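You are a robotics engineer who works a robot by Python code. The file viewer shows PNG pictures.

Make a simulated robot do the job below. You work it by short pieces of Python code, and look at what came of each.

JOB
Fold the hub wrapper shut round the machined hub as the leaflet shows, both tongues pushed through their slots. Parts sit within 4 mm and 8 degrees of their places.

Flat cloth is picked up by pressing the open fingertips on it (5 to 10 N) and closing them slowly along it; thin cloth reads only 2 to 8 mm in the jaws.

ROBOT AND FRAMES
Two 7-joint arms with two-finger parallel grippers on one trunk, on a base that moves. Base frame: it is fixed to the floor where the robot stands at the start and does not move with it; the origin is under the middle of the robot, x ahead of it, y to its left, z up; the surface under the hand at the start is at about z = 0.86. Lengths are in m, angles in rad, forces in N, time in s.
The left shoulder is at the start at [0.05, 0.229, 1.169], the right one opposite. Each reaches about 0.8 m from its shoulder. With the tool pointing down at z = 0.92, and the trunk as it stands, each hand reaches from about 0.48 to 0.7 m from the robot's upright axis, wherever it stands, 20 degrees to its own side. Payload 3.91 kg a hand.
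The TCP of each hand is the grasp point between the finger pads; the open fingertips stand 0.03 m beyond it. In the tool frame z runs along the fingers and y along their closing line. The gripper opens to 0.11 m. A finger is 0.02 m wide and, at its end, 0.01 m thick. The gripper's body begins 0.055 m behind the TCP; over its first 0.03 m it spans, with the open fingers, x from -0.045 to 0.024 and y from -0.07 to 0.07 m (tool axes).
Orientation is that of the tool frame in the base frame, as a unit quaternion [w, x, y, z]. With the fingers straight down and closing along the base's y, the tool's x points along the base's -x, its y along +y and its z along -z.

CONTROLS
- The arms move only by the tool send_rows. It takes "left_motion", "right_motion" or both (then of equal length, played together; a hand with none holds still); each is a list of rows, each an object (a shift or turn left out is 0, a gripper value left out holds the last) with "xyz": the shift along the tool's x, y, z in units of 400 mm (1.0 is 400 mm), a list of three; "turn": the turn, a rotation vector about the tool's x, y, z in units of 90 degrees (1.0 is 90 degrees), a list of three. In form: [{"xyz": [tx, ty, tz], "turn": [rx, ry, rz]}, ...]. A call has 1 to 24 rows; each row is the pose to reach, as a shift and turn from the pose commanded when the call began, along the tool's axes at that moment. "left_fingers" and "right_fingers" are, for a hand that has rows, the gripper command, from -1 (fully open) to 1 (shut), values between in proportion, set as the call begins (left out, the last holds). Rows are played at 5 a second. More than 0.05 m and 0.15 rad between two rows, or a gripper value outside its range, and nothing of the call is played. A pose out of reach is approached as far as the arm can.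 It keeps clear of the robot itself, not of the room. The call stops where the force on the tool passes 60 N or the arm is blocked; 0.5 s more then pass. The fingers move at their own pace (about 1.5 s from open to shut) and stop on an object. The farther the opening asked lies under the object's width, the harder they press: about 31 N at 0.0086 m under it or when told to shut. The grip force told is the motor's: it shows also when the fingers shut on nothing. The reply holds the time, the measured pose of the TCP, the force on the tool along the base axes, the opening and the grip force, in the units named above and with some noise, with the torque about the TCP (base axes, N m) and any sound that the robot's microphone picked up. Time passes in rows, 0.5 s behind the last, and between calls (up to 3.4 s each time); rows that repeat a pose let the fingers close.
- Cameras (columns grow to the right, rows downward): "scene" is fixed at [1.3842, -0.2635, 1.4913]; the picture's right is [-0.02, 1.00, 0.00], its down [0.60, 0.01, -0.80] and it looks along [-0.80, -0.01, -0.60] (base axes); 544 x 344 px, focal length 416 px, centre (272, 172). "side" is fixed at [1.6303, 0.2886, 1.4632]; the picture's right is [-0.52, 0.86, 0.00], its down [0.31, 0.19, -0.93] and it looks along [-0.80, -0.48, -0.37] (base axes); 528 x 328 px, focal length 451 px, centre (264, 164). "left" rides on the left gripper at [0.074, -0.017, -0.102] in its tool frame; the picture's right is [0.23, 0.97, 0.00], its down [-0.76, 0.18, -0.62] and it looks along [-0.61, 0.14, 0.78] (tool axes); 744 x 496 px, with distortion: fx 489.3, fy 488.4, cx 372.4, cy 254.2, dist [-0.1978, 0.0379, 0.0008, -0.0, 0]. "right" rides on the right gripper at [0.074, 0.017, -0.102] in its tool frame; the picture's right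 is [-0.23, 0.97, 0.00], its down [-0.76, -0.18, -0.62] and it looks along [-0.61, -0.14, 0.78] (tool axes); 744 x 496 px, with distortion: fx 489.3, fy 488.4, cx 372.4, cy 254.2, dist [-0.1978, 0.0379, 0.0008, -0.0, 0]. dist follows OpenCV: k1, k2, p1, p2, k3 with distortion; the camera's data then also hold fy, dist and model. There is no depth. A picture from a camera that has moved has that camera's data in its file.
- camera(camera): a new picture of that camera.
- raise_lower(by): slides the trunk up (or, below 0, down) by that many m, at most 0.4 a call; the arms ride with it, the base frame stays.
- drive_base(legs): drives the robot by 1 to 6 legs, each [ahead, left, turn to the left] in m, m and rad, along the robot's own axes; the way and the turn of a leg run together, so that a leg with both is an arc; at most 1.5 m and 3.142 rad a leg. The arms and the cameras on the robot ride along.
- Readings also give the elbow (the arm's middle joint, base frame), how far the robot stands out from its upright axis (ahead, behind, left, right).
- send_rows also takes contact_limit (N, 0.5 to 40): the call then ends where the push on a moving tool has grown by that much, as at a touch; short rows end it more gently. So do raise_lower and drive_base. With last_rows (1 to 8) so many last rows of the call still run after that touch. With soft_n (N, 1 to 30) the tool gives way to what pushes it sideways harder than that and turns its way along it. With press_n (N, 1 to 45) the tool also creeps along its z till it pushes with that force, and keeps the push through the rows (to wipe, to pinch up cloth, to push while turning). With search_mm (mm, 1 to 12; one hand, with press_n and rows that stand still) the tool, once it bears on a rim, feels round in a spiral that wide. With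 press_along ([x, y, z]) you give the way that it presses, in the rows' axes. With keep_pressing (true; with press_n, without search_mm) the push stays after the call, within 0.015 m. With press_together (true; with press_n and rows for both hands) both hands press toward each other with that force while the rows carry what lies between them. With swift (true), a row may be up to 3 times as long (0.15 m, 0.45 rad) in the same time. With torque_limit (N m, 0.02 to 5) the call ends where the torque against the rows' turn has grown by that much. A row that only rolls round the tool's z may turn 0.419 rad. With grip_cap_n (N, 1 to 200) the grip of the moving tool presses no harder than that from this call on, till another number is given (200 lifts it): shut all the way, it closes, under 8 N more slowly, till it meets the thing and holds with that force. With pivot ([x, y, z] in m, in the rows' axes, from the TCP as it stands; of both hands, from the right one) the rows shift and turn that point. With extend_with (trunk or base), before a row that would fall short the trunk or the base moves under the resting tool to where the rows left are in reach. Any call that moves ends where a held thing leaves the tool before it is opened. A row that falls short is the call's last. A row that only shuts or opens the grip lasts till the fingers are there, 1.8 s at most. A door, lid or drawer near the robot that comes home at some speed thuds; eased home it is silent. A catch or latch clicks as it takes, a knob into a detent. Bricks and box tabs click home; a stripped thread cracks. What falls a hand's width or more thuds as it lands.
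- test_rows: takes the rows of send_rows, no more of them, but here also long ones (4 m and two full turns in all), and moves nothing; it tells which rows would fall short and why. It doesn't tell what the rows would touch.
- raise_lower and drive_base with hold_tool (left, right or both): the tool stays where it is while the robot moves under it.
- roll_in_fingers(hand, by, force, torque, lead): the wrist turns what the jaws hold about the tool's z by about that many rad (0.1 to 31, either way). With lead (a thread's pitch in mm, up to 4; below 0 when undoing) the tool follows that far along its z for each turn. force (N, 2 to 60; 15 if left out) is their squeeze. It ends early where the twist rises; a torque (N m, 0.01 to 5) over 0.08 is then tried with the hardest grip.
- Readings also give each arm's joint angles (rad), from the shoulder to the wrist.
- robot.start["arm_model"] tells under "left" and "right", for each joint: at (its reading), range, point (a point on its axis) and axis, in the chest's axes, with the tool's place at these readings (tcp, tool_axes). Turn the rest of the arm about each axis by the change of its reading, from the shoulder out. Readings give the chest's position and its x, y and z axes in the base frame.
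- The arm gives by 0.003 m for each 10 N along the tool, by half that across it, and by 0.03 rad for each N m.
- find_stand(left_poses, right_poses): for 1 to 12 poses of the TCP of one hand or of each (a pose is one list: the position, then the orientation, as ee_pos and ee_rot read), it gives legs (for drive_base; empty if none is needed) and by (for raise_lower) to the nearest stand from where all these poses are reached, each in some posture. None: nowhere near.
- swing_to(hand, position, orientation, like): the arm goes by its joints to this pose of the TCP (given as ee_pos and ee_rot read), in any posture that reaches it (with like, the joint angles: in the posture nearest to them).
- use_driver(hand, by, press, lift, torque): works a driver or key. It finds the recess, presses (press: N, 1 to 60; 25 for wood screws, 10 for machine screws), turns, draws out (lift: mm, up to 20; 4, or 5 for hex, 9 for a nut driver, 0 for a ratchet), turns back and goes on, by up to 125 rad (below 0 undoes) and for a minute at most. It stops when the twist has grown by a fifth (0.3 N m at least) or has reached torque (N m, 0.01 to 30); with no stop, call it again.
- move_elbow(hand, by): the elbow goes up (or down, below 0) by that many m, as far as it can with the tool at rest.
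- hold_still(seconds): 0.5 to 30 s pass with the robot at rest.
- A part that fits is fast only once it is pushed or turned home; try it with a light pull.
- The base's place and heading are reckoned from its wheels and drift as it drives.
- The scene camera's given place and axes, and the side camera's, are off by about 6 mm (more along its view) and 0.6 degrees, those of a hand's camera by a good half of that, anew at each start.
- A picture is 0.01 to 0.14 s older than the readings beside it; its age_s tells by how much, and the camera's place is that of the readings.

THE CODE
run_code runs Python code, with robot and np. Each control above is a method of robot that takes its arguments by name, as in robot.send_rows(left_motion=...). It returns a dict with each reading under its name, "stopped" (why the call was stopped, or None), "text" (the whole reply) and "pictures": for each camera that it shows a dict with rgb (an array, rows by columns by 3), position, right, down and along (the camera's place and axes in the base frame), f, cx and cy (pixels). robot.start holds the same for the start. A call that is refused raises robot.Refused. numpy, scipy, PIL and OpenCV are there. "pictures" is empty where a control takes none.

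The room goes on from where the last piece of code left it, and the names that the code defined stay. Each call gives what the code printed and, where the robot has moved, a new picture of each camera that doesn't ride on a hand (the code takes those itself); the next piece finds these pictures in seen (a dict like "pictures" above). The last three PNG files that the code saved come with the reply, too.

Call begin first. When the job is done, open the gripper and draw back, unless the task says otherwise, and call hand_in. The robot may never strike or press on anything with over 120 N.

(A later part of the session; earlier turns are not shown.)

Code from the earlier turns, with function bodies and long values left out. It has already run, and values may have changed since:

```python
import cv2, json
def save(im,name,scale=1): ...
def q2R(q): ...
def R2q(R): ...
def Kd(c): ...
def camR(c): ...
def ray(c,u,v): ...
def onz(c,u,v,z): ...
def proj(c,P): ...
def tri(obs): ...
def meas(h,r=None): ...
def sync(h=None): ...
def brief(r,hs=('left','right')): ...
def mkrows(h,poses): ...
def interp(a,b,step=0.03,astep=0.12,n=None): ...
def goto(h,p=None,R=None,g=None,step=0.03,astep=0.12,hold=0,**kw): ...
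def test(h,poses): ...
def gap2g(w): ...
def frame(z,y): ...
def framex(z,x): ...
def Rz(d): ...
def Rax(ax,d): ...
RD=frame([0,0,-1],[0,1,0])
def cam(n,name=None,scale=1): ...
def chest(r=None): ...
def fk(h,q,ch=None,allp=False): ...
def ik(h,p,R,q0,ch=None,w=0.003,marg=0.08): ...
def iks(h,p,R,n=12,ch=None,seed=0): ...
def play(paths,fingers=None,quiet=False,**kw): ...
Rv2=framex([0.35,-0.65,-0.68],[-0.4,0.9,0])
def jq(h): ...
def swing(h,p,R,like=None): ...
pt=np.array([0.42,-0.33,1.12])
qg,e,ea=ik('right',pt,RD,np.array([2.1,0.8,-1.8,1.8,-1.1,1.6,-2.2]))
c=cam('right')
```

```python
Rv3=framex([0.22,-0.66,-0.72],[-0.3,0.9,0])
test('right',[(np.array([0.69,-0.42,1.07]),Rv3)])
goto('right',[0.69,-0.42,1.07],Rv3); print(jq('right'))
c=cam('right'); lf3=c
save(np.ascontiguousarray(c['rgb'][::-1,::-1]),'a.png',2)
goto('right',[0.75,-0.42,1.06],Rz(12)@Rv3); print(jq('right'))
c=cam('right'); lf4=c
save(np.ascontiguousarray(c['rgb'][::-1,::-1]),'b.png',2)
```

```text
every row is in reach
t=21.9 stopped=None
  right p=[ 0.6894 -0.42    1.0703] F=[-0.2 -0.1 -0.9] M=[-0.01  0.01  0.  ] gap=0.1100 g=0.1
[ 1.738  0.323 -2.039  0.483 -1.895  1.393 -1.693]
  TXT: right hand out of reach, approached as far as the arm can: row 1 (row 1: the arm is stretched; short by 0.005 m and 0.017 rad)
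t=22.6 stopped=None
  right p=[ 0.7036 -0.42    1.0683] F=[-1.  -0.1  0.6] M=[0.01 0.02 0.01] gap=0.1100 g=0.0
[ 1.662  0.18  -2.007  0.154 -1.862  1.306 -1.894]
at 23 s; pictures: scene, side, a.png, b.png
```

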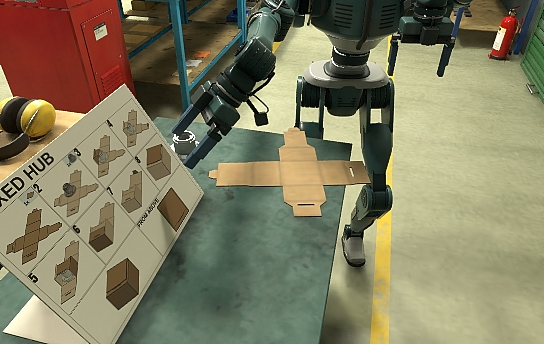

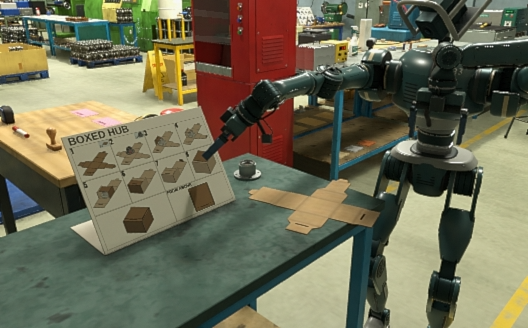

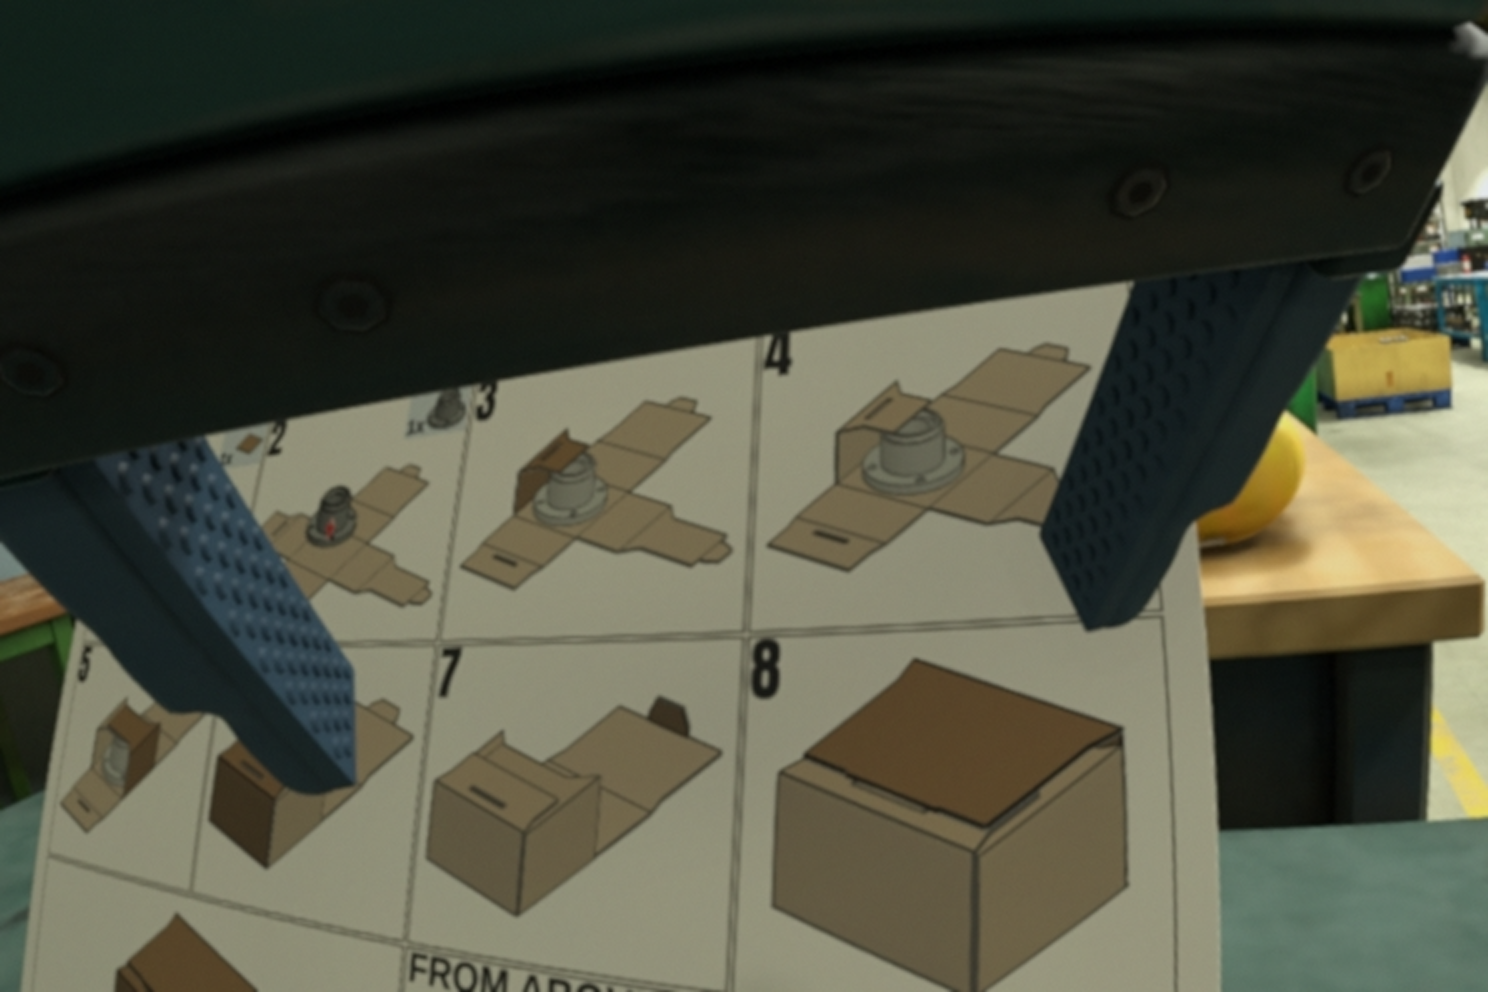

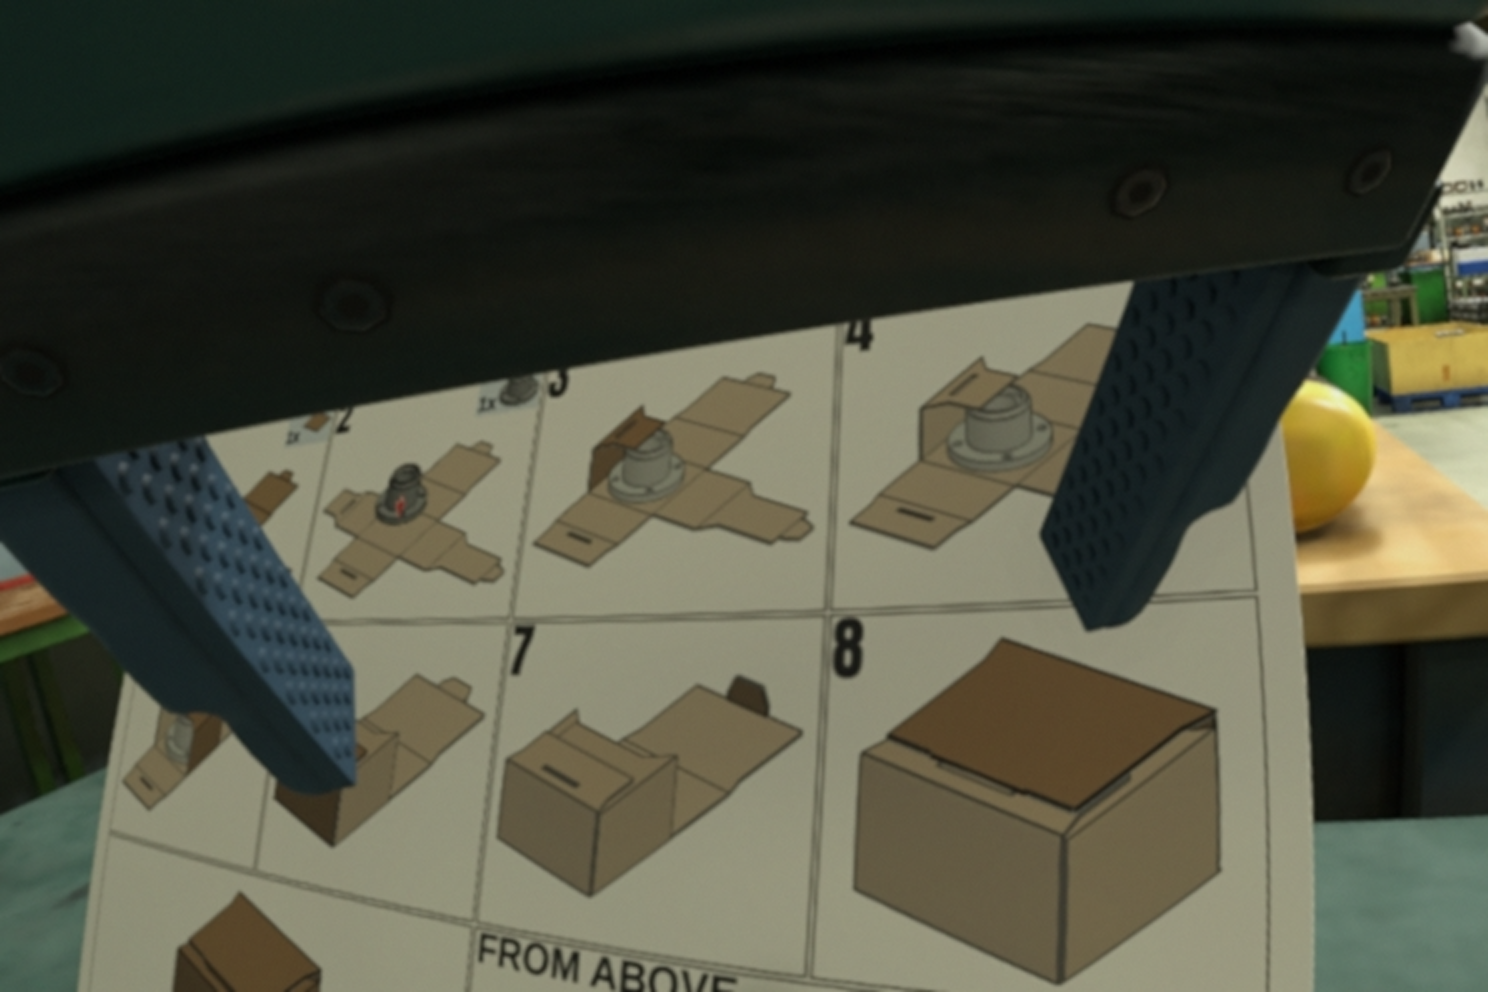

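```python
goto('right',[0.62,-0.30,1.10],Rv2)
Rt=Rax([0,1,0],20)@RD   # tool leaning so camera looks straight down
print(Rt[:,2])
V=[]
goto('right',[0.52,-0.25,1.10],RD); print(jq('right'))
V.append(cam('right'))
goto('right',[0.42,-0.25,1.10],RD); print(jq('right'))
V.append(cam('right'))
goto('right',[0.36,-0.21,1.06],RD); print(jq('right'))
V.append(cam('right'))
for i,c in enumerate(V): save(c,'v%d.png'%i,2)
```

```text
t=24.3 stopped=None
  right p=[ 0.6204 -0.3017  1.099 ] F=[ 0.1 -0.2  0.2] M=[ 0.01  0.01 -0.02] gap=0.1100 g=0.0
[-0.342   0.     -0.9397]
t=27.1 stopped=None
  right p=[ 0.5207 -0.2503  1.0987] F=[ 0.2 -0.6  0.3] M=[ 0.02  0.01 -0.01] gap=0.1100 g=0.0
[ 1.977  0.731 -1.822  1.433 -1.278  1.641 -2.471]
t=28.4 stopped=None
  right p=[ 0.4216 -0.2502  1.0992] F=[-0.3  0.7 -0.2] M=[-0.01  0.02 -0.01] gap=0.1100 g=0.0
[ 2.08   0.962 -1.817  1.887 -1.246  1.651 -2.239]
t=29.5 stopped=None
  right p=[ 0.3613 -0.2118  1.0592] F=[-1.  -0.4  0.1] M=[-0.01  0.01  0.01] gap=0.1100 g=0.1
[ 2.033  0.981 -1.815  2.166 -1.283  1.553 -1.991]
at 29 s; pictures: scene, side, v0.png, v1.png, v2.png
```

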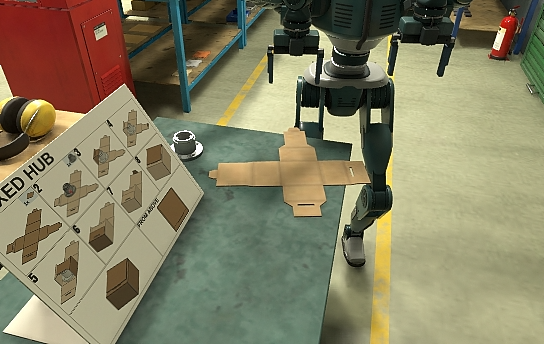

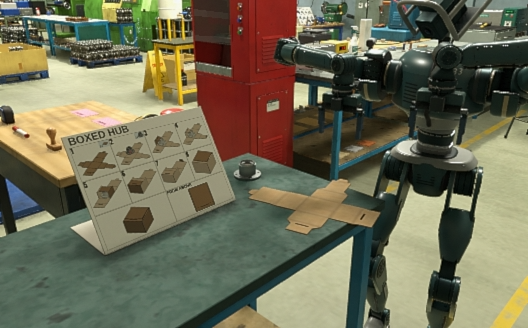

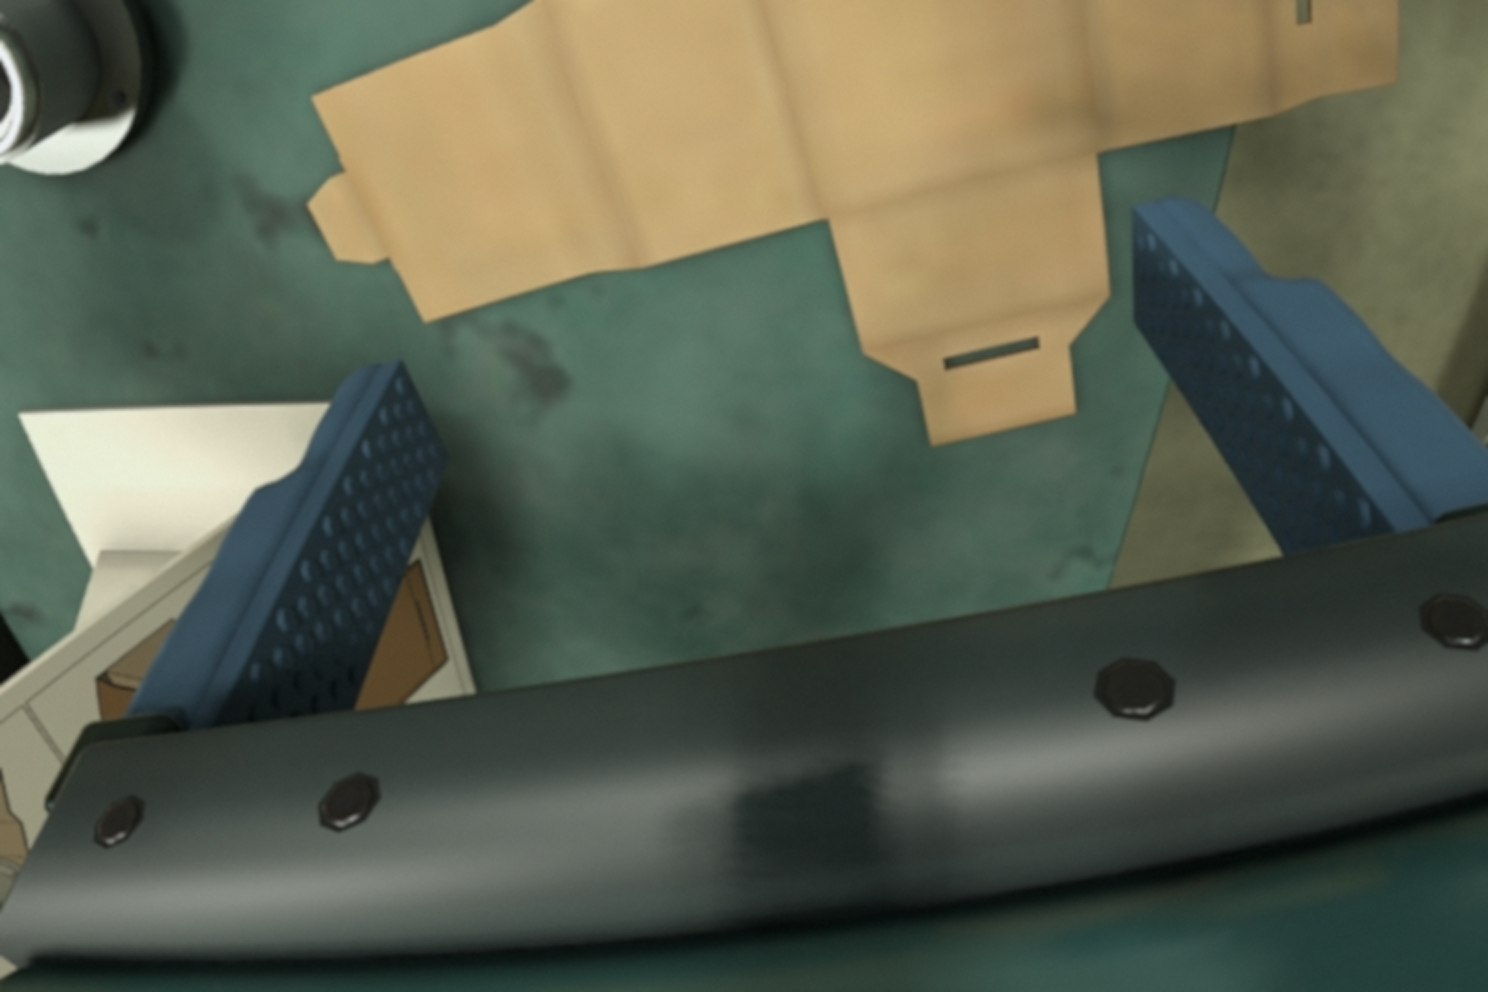

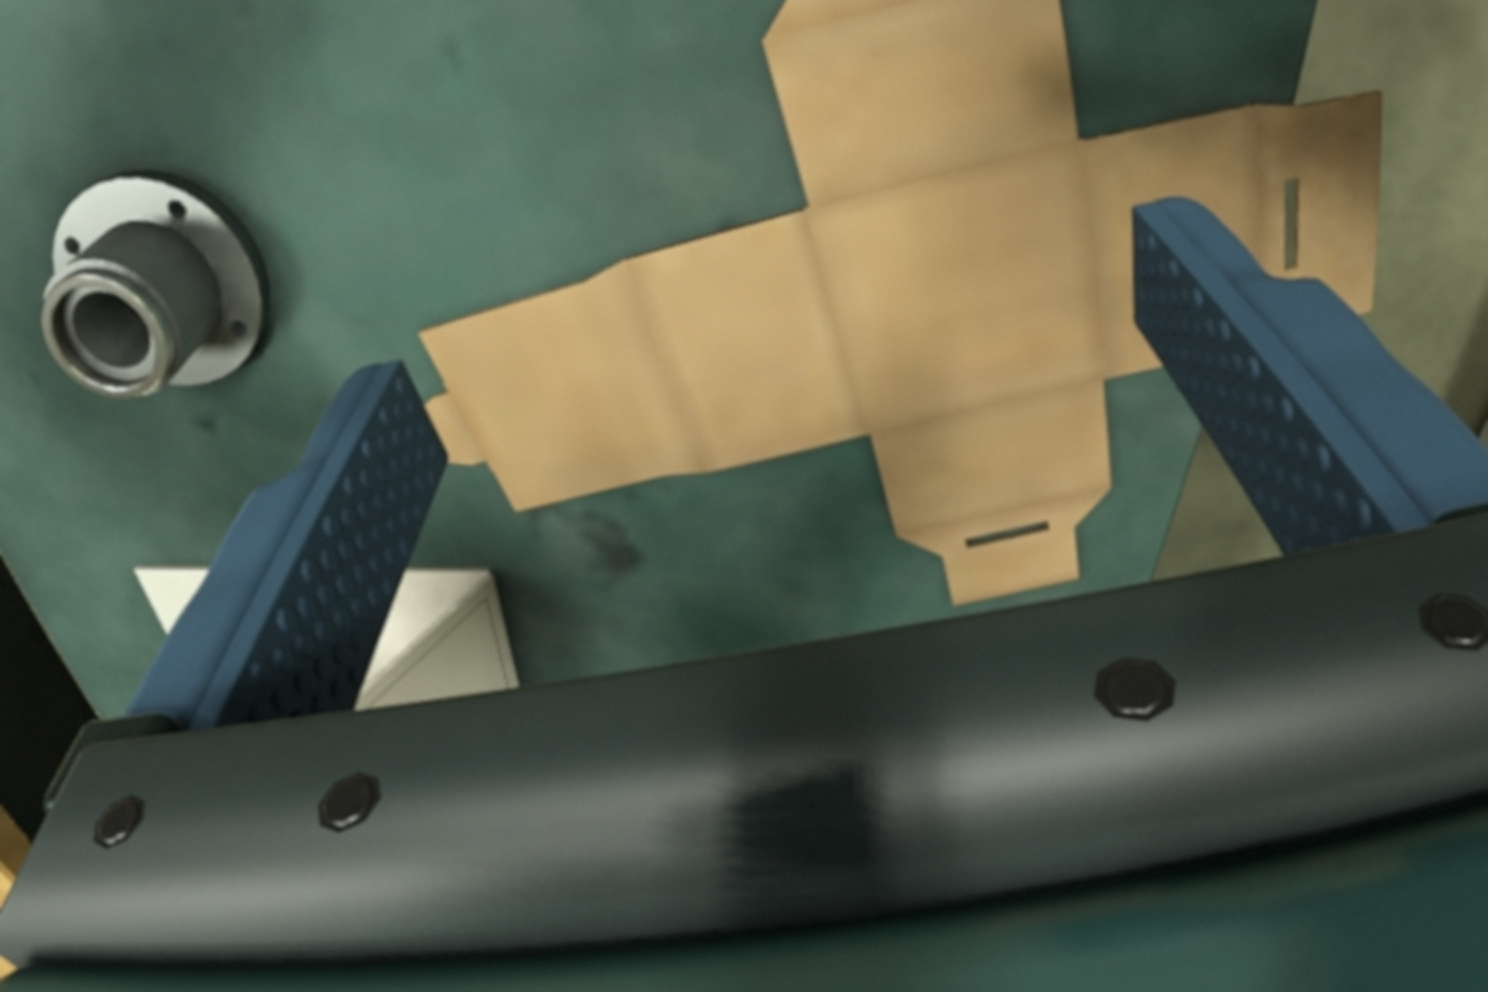

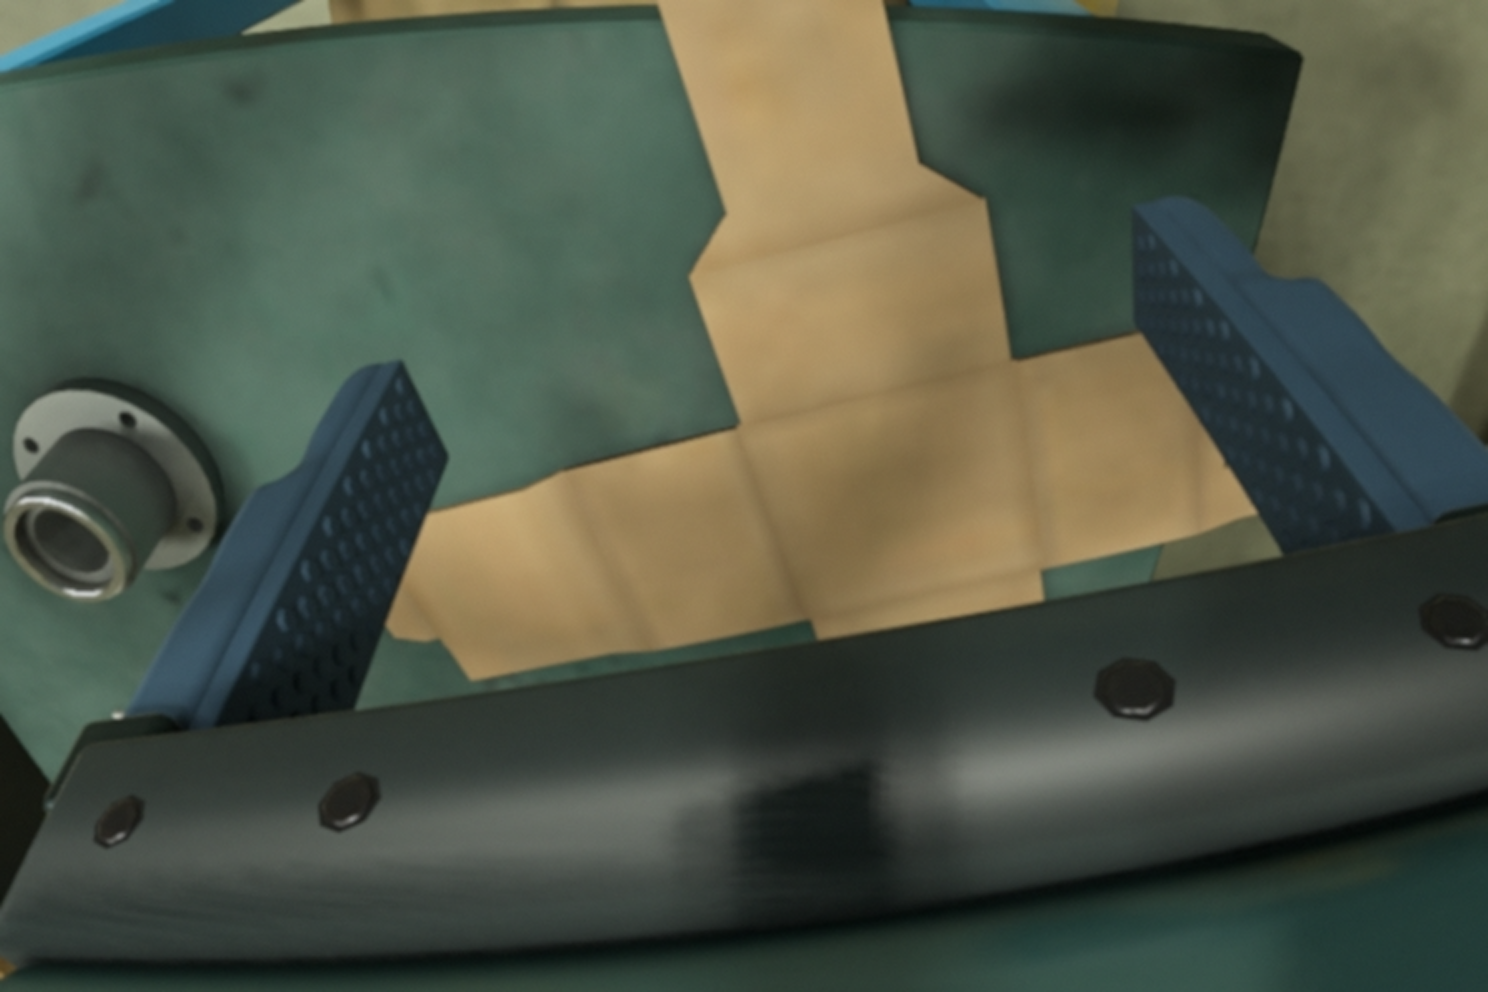

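```python
def snap(h):
    c=cam(h); c['hand']=h; c['tcp']=meas(h); return c
for c in V: c['hand']='right'
def tcp_from_cam(c):
    return c
goto('right',[0.36,-0.21,1.08],Rax([0,1,0],22)@RD); print(jq('right')); V.append(snap('right'))
goto('right',[0.47,-0.21,1.08],Rax([0,1,0],22)@RD); print(jq('right')); V.append(snap('right'))
goto('right',[0.50,-0.31,1.08],Rz(60)@RD); print(jq('right')); V.append(snap('right'))
goto('right',[0.46,-0.13,1.06],Rz(-50)@RD); print(jq('right')); V.append(snap('right'))
goto('right',[0.40,-0.42,1.08],RD); print(jq('right')); V.append(snap('right'))
def sheet(cs,name,cols=2):
    ims=[c['rgb'] for c in cs]
    while len(ims)%cols: ims.append(np.zeros_like(ims[0]))
    save(np.vstack([np.hstack(ims[i:i+cols]) for i in range(0,len(ims),cols)]),name)
sheet(V[3:],'a.png')
```

```text
t=30.6 stopped=None
  right p=[ 0.3604 -0.2102  1.0793] F=[-0.6  0.2 -0.1] M=[-0.01  0.   -0.03] gap=0.1100 g=0.0
[ 1.995  0.852 -1.826  1.874 -0.96   1.766 -2.126]
t=31.9 stopped=None
  right p=[ 0.4713 -0.2102  1.0793] F=[ 0.4  0.3 -0.8] M=[ 0.01 -0.01  0.01] gap=0.1100 g=0.0
[ 1.895  0.611 -1.826  1.354 -1.038  1.857 -2.396]
  TXT: right hand out of reach, approached as far as the arm can: row 6 (row 6: joint 6, 7 at its end (1 is at the shoulder); short by 0.003 m and 0.035 rad)
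t=33.7 stopped=None
  right p=[ 0.4883 -0.2682  1.0794] F=[ 0.4  0.8 -0.3] M=[0.01 0.   0.04] gap=0.1100 g=0.1
[ 1.648  0.77  -1.374  1.468 -1.468  1.983 -3.009]
t=36.8 stopped=None
  right p=[ 0.4602 -0.1276  1.0601] F=[-0.6 -0.5 -0.2] M=[0.01 0.   0.02] gap=0.1100 g=0.1
[ 1.758  0.602 -1.559  1.71  -1.403  1.663 -1.145]
t=39.2 stopped=None
  right p=[ 0.3995 -0.4189  1.0799] F=[ 0.4  0.  -1. ] M=[-0.05  0.02  0.01] gap=0.1100 g=0.0
[ 1.744  1.361 -1.449  1.801 -1.466  1.843 -2.683]
at 39 s; pictures: scene, side, a.png
```

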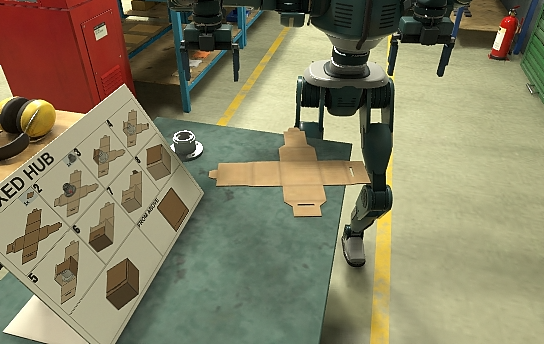

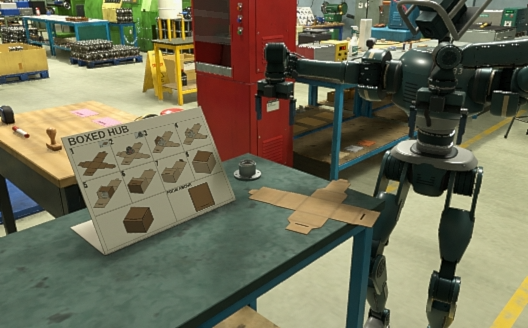

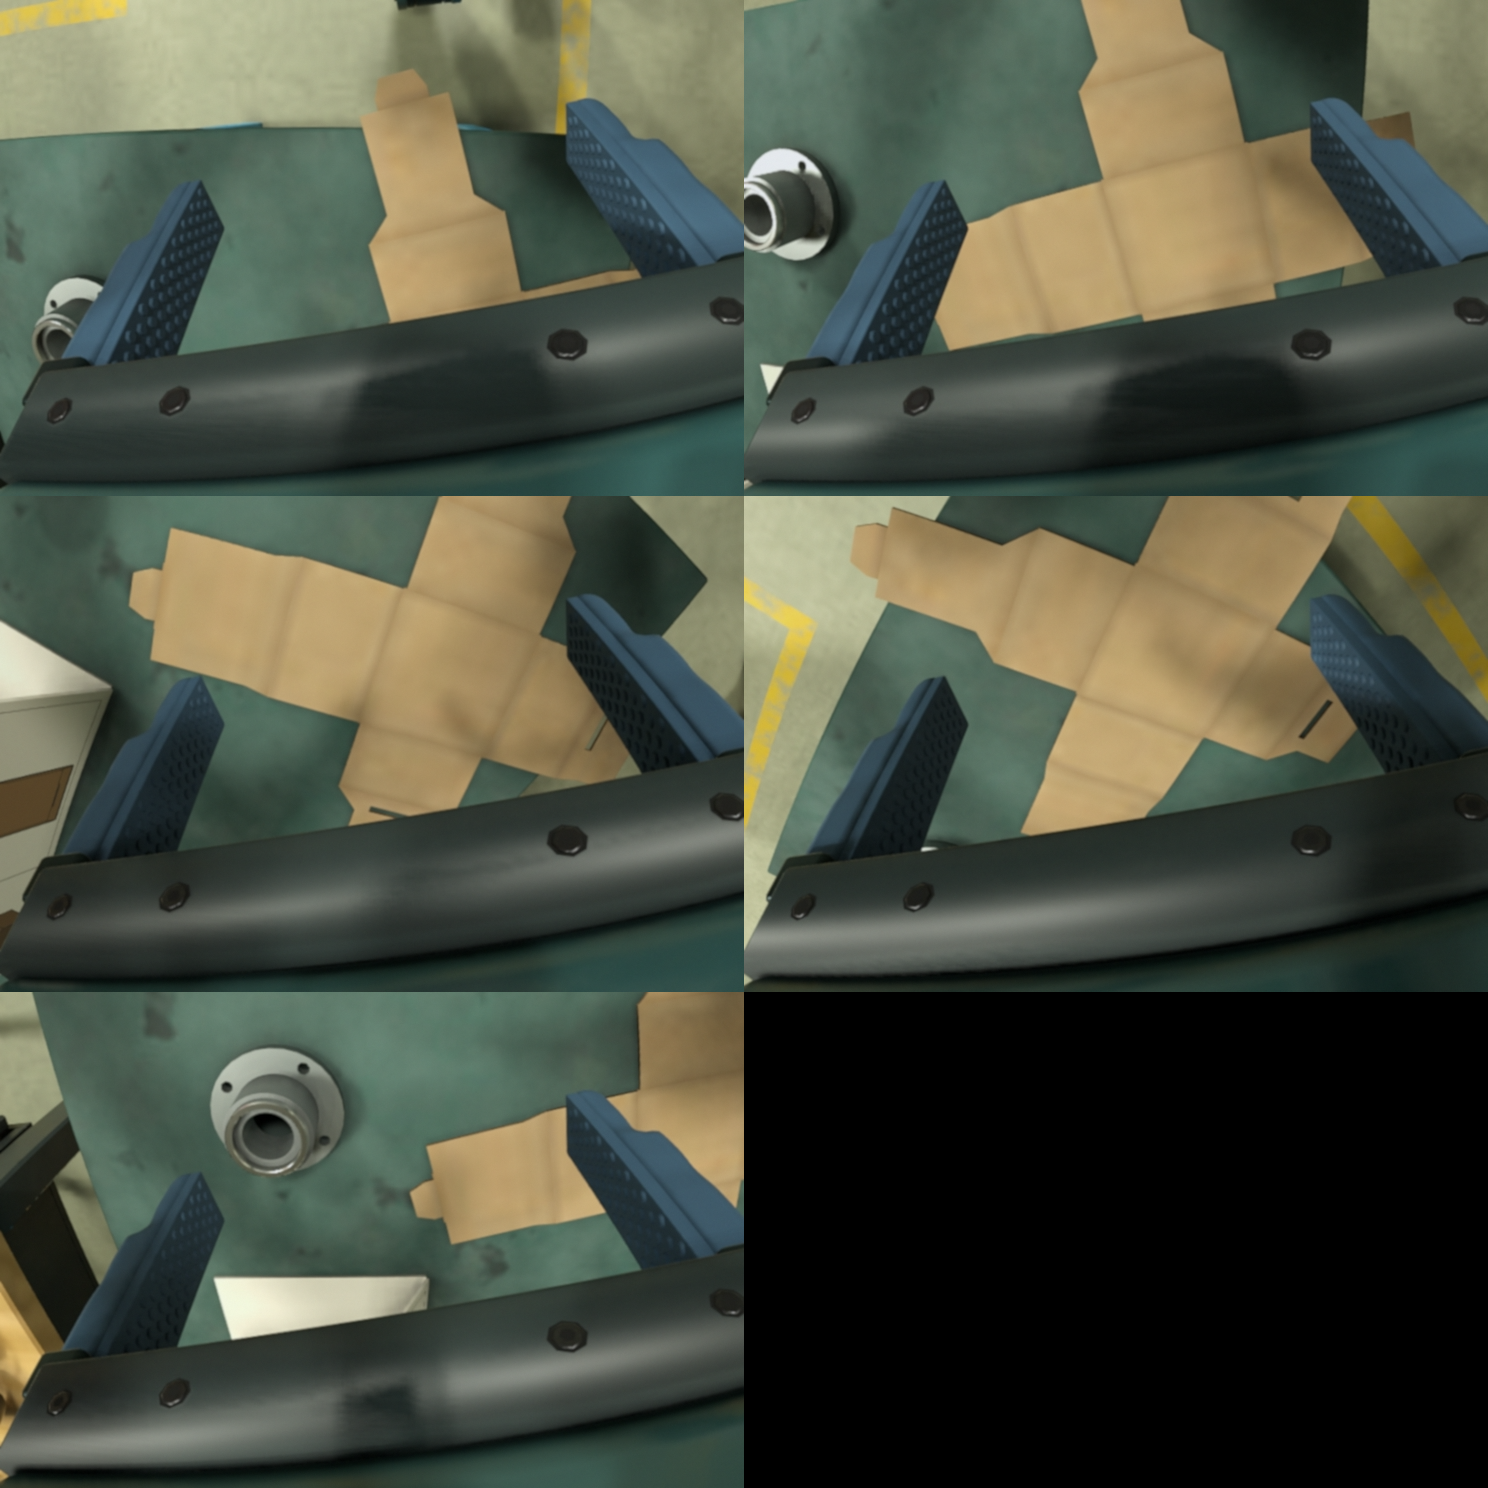

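```python
goto('right',[0.38,-0.47,1.10],RD)
goto('left',[0.44,-0.16,1.10],RD); print(jq('left')); V.append(snap('left'))
goto('left',[0.38,-0.17,1.07],Rax([0,1,0],15)@RD); print(jq('left')); V.append(snap('left'))
goto('left',[0.48,-0.10,1.07],Rz(-60)@RD); print(jq('left')); V.append(snap('left'))
goto('left',[0.46,-0.18,1.08],Rz(35)@RD); print(jq('left')); V.append(snap('left'))
goto('left',[0.46,-0.08,1.02],RD); print(jq('left')); V.append(snap('left'))
goto('left',[0.42,0.08,1.10],RD)
sheet(V[8:],'a.png')
```

```text
t=40.1 stopped=None
  right p=[ 0.3794 -0.4693  1.1005] F=[-0.7  0.9 -0.9] M=[ 0.02  0.01 -0.02] gap=0.1100 g=0.0
t=42.3 stopped=None
  left p=[ 0.4408 -0.1595  1.0993] F=[ 0.5 -0.2 -0.3] M=[-0.01 -0.02  0.  ] gap=0.1100 g=0.2
[ 2.005 -0.321 -1.796  0.927 -1.025  1.548 -1.948]
t=43.4 stopped=None
  left p=[ 0.3791 -0.1698  1.0698] F=[ 0.4 -1.4  0. ] M=[ 0.03 -0.02 -0.01] gap=0.1100 g=0.2
[ 1.902 -0.321 -1.74   0.99  -0.904  1.597 -1.869]
t=45.7 stopped=None
  left p=[ 0.4795 -0.1007  1.0711] F=[0.6 0.7 0.2] M=[ 0.02 -0.01 -0.04] gap=0.1100 g=0.1
[ 1.813 -0.127 -1.621  1.051 -1.325  1.618 -3.009]
  TXT: left hand out of reach, approached as far as the arm can: row 14 (row 14: joint 2 at its end (1 is at the shoulder); short by 0.004 m and 0.052 rad)
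t=49.0 stopped=None
  left p=[ 0.4603 -0.1774  1.0795] F=[0.6 0.4 0.6] M=[-0.05 -0.02  0.01] gap=0.1100 g=0.1
[ 1.798 -0.412 -1.548  0.724 -1.384  1.681 -1.438]
t=50.4 stopped=None
  left p=[ 0.4596 -0.0792  1.0197] F=[-0.3  0.1  0.6] M=[ 0.01  0.   -0.01] gap=0.1100 g=0.1
[ 1.682 -0.01  -1.592  1.279 -1.454  1.576 -1.857]
t=52.3 stopped=None
  left p=[0.4216 0.0792 1.1013] F=[0.3 0.6 0.3] M=[-0.01  0.02  0.01] gap=0.1100 g=0.0
at 52 s; pictures: scene, side, a.png
```

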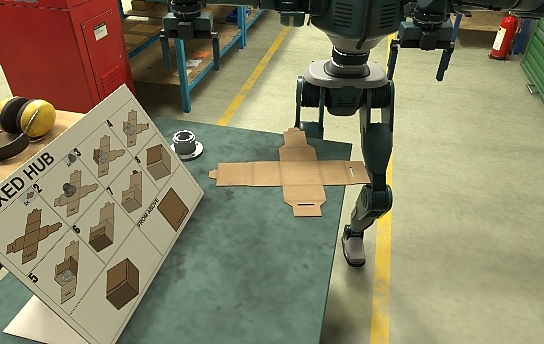

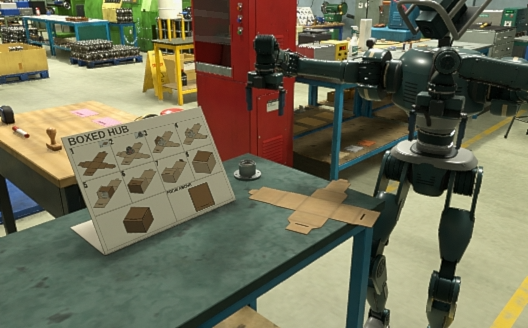

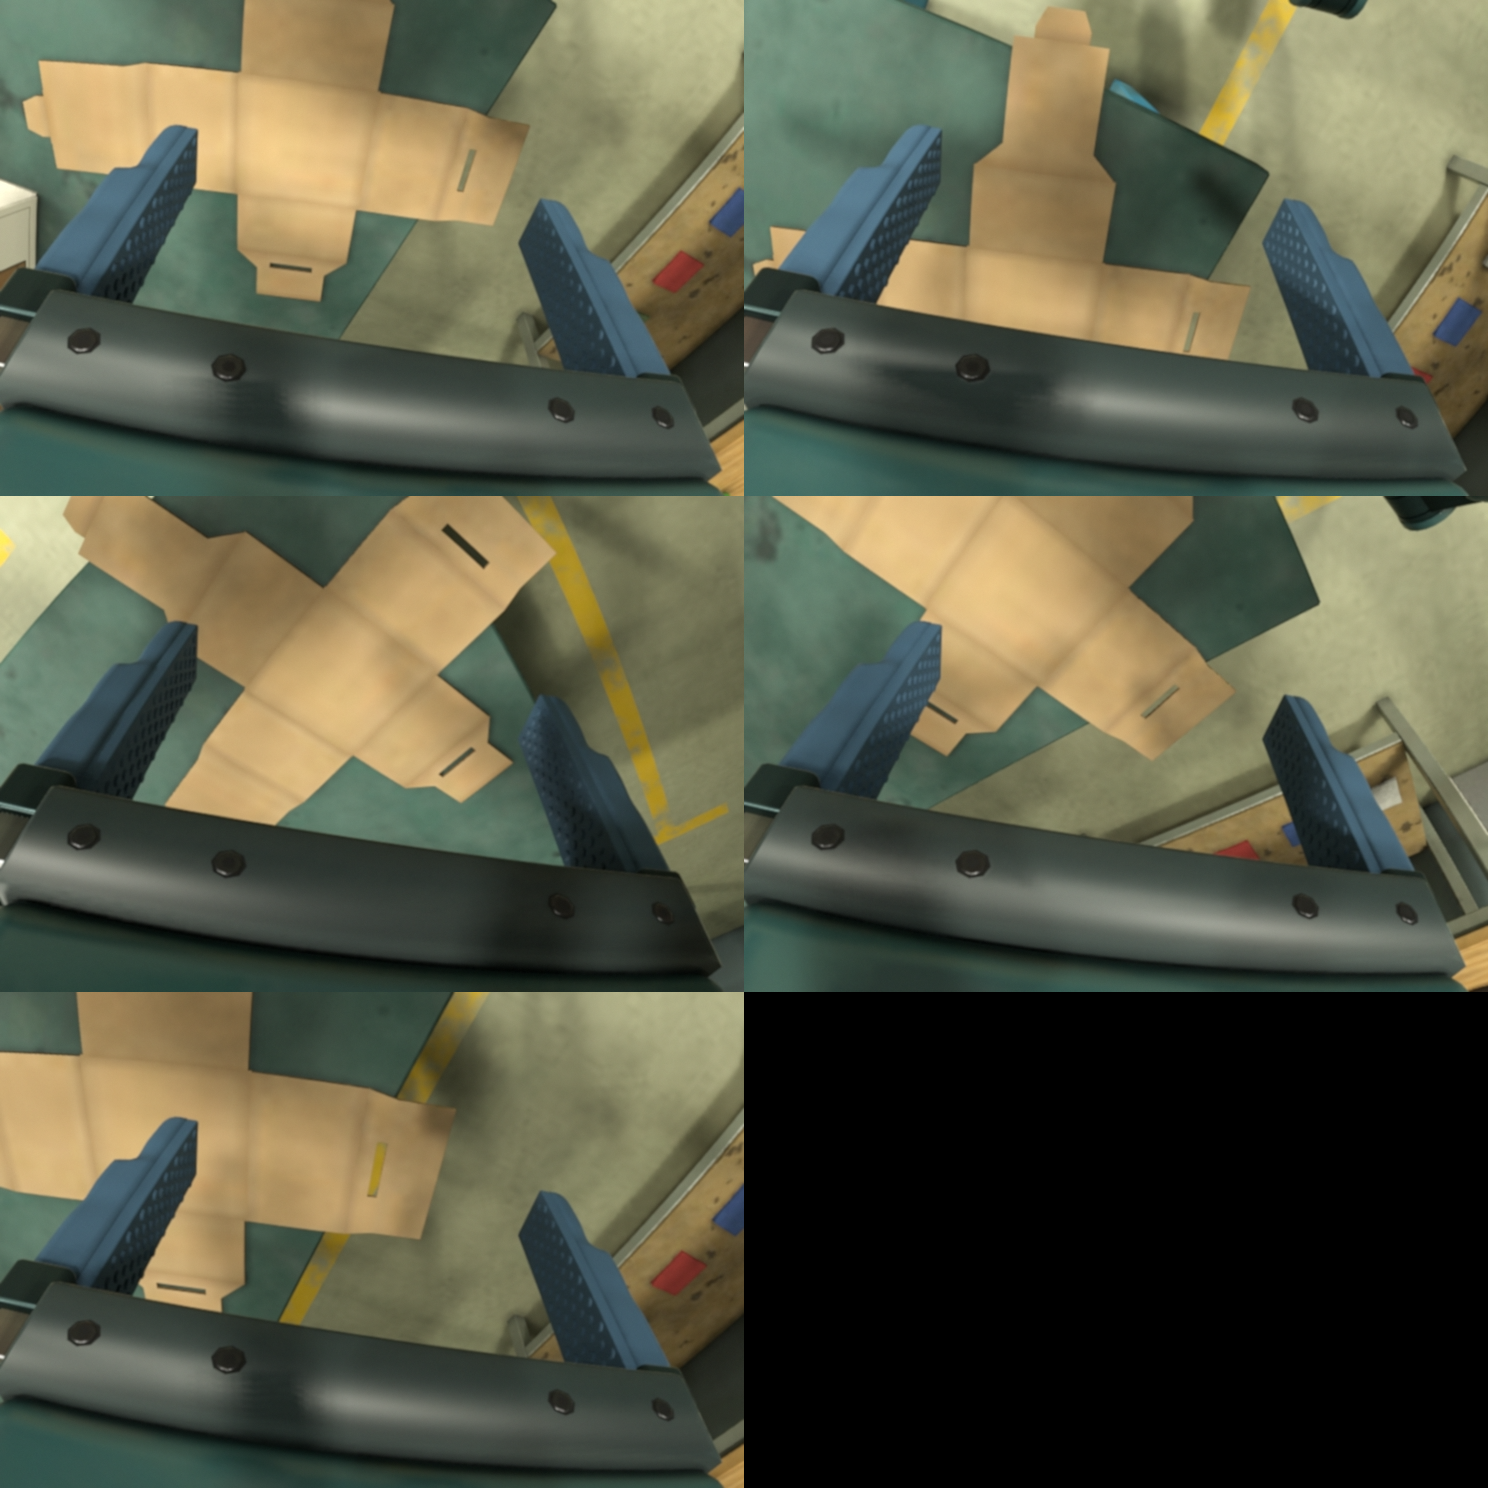

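```python
def ortho(c,z,x0,x1,y0,y1,res=0.0005):
    xs=np.arange(x0,x1,res); ys=np.arange(y0,y1,res)
    X,Y=np.meshgrid(xs,ys,indexing='ij')  # rows: x grows down, cols: y grows right (as the scene camera)
    P=np.c_[X.ravel(),Y.ravel(),np.full(X.size,z)]
    Q=(P-np.array(c['position']))@camR(c); K,d=Kd(c)
    a=Q[:,0]/Q[:,2];b=Q[:,1]/Q[:,2];r2=a*a+b*b
    k=1+d[0]*r2+d[1]*r2*r2
    u=K[0,0]*(a*k+2*d[2]*a*b+d[3]*(r2+2*a*a))+K[0,2]; v=K[1,1]*(b*k+d[2]*(r2+2*b*b)+2*d[3]*a*b)+K[1,2]
    bad=(Q[:,2]<=0)|(r2>2.0); u[bad]=-10
    return cv2.remap(c['rgb'],u.reshape(X.shape).astype(np.float32),v.reshape(X.shape).astype(np.float32),cv2.INTER_CUBIC)
def grid(im,x0,y0,res,step=0.05):
    im=im.copy()
    for x in np.arange(np.ceil(x0/step)*step,x0+im.shape[0]*res,step):
        r=int(round((x-x0)/res)); cv2.line(im,(0,r),(im.shape[1],r),(255,255,255),1); cv2.putText(im,'%.2f'%x,(2,r-2),0,0.45,(255,255,0),1)
    for y in np.arange(np.ceil(y0/step)*step,y0+im.shape[1]*res,step):
        r=int(round((y-y0)/res)); cv2.line(im,(r,0),(r,im.shape[0]),(255,255,255),1); cv2.putText(im,'%.2f'%y,(r+2,12),0,0.45,(255,255,0),1)
    return im
for i,n in ((1,'a'),(3,'b'),(8,'c')):
    save(grid(ortho(V[i],0.862,0.28,0.74,-0.60,0.0),0.28,-0.60,0.0005),n+'.png')
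```

```text
at 52 s; pictures: a.png, b.png, c.png
```

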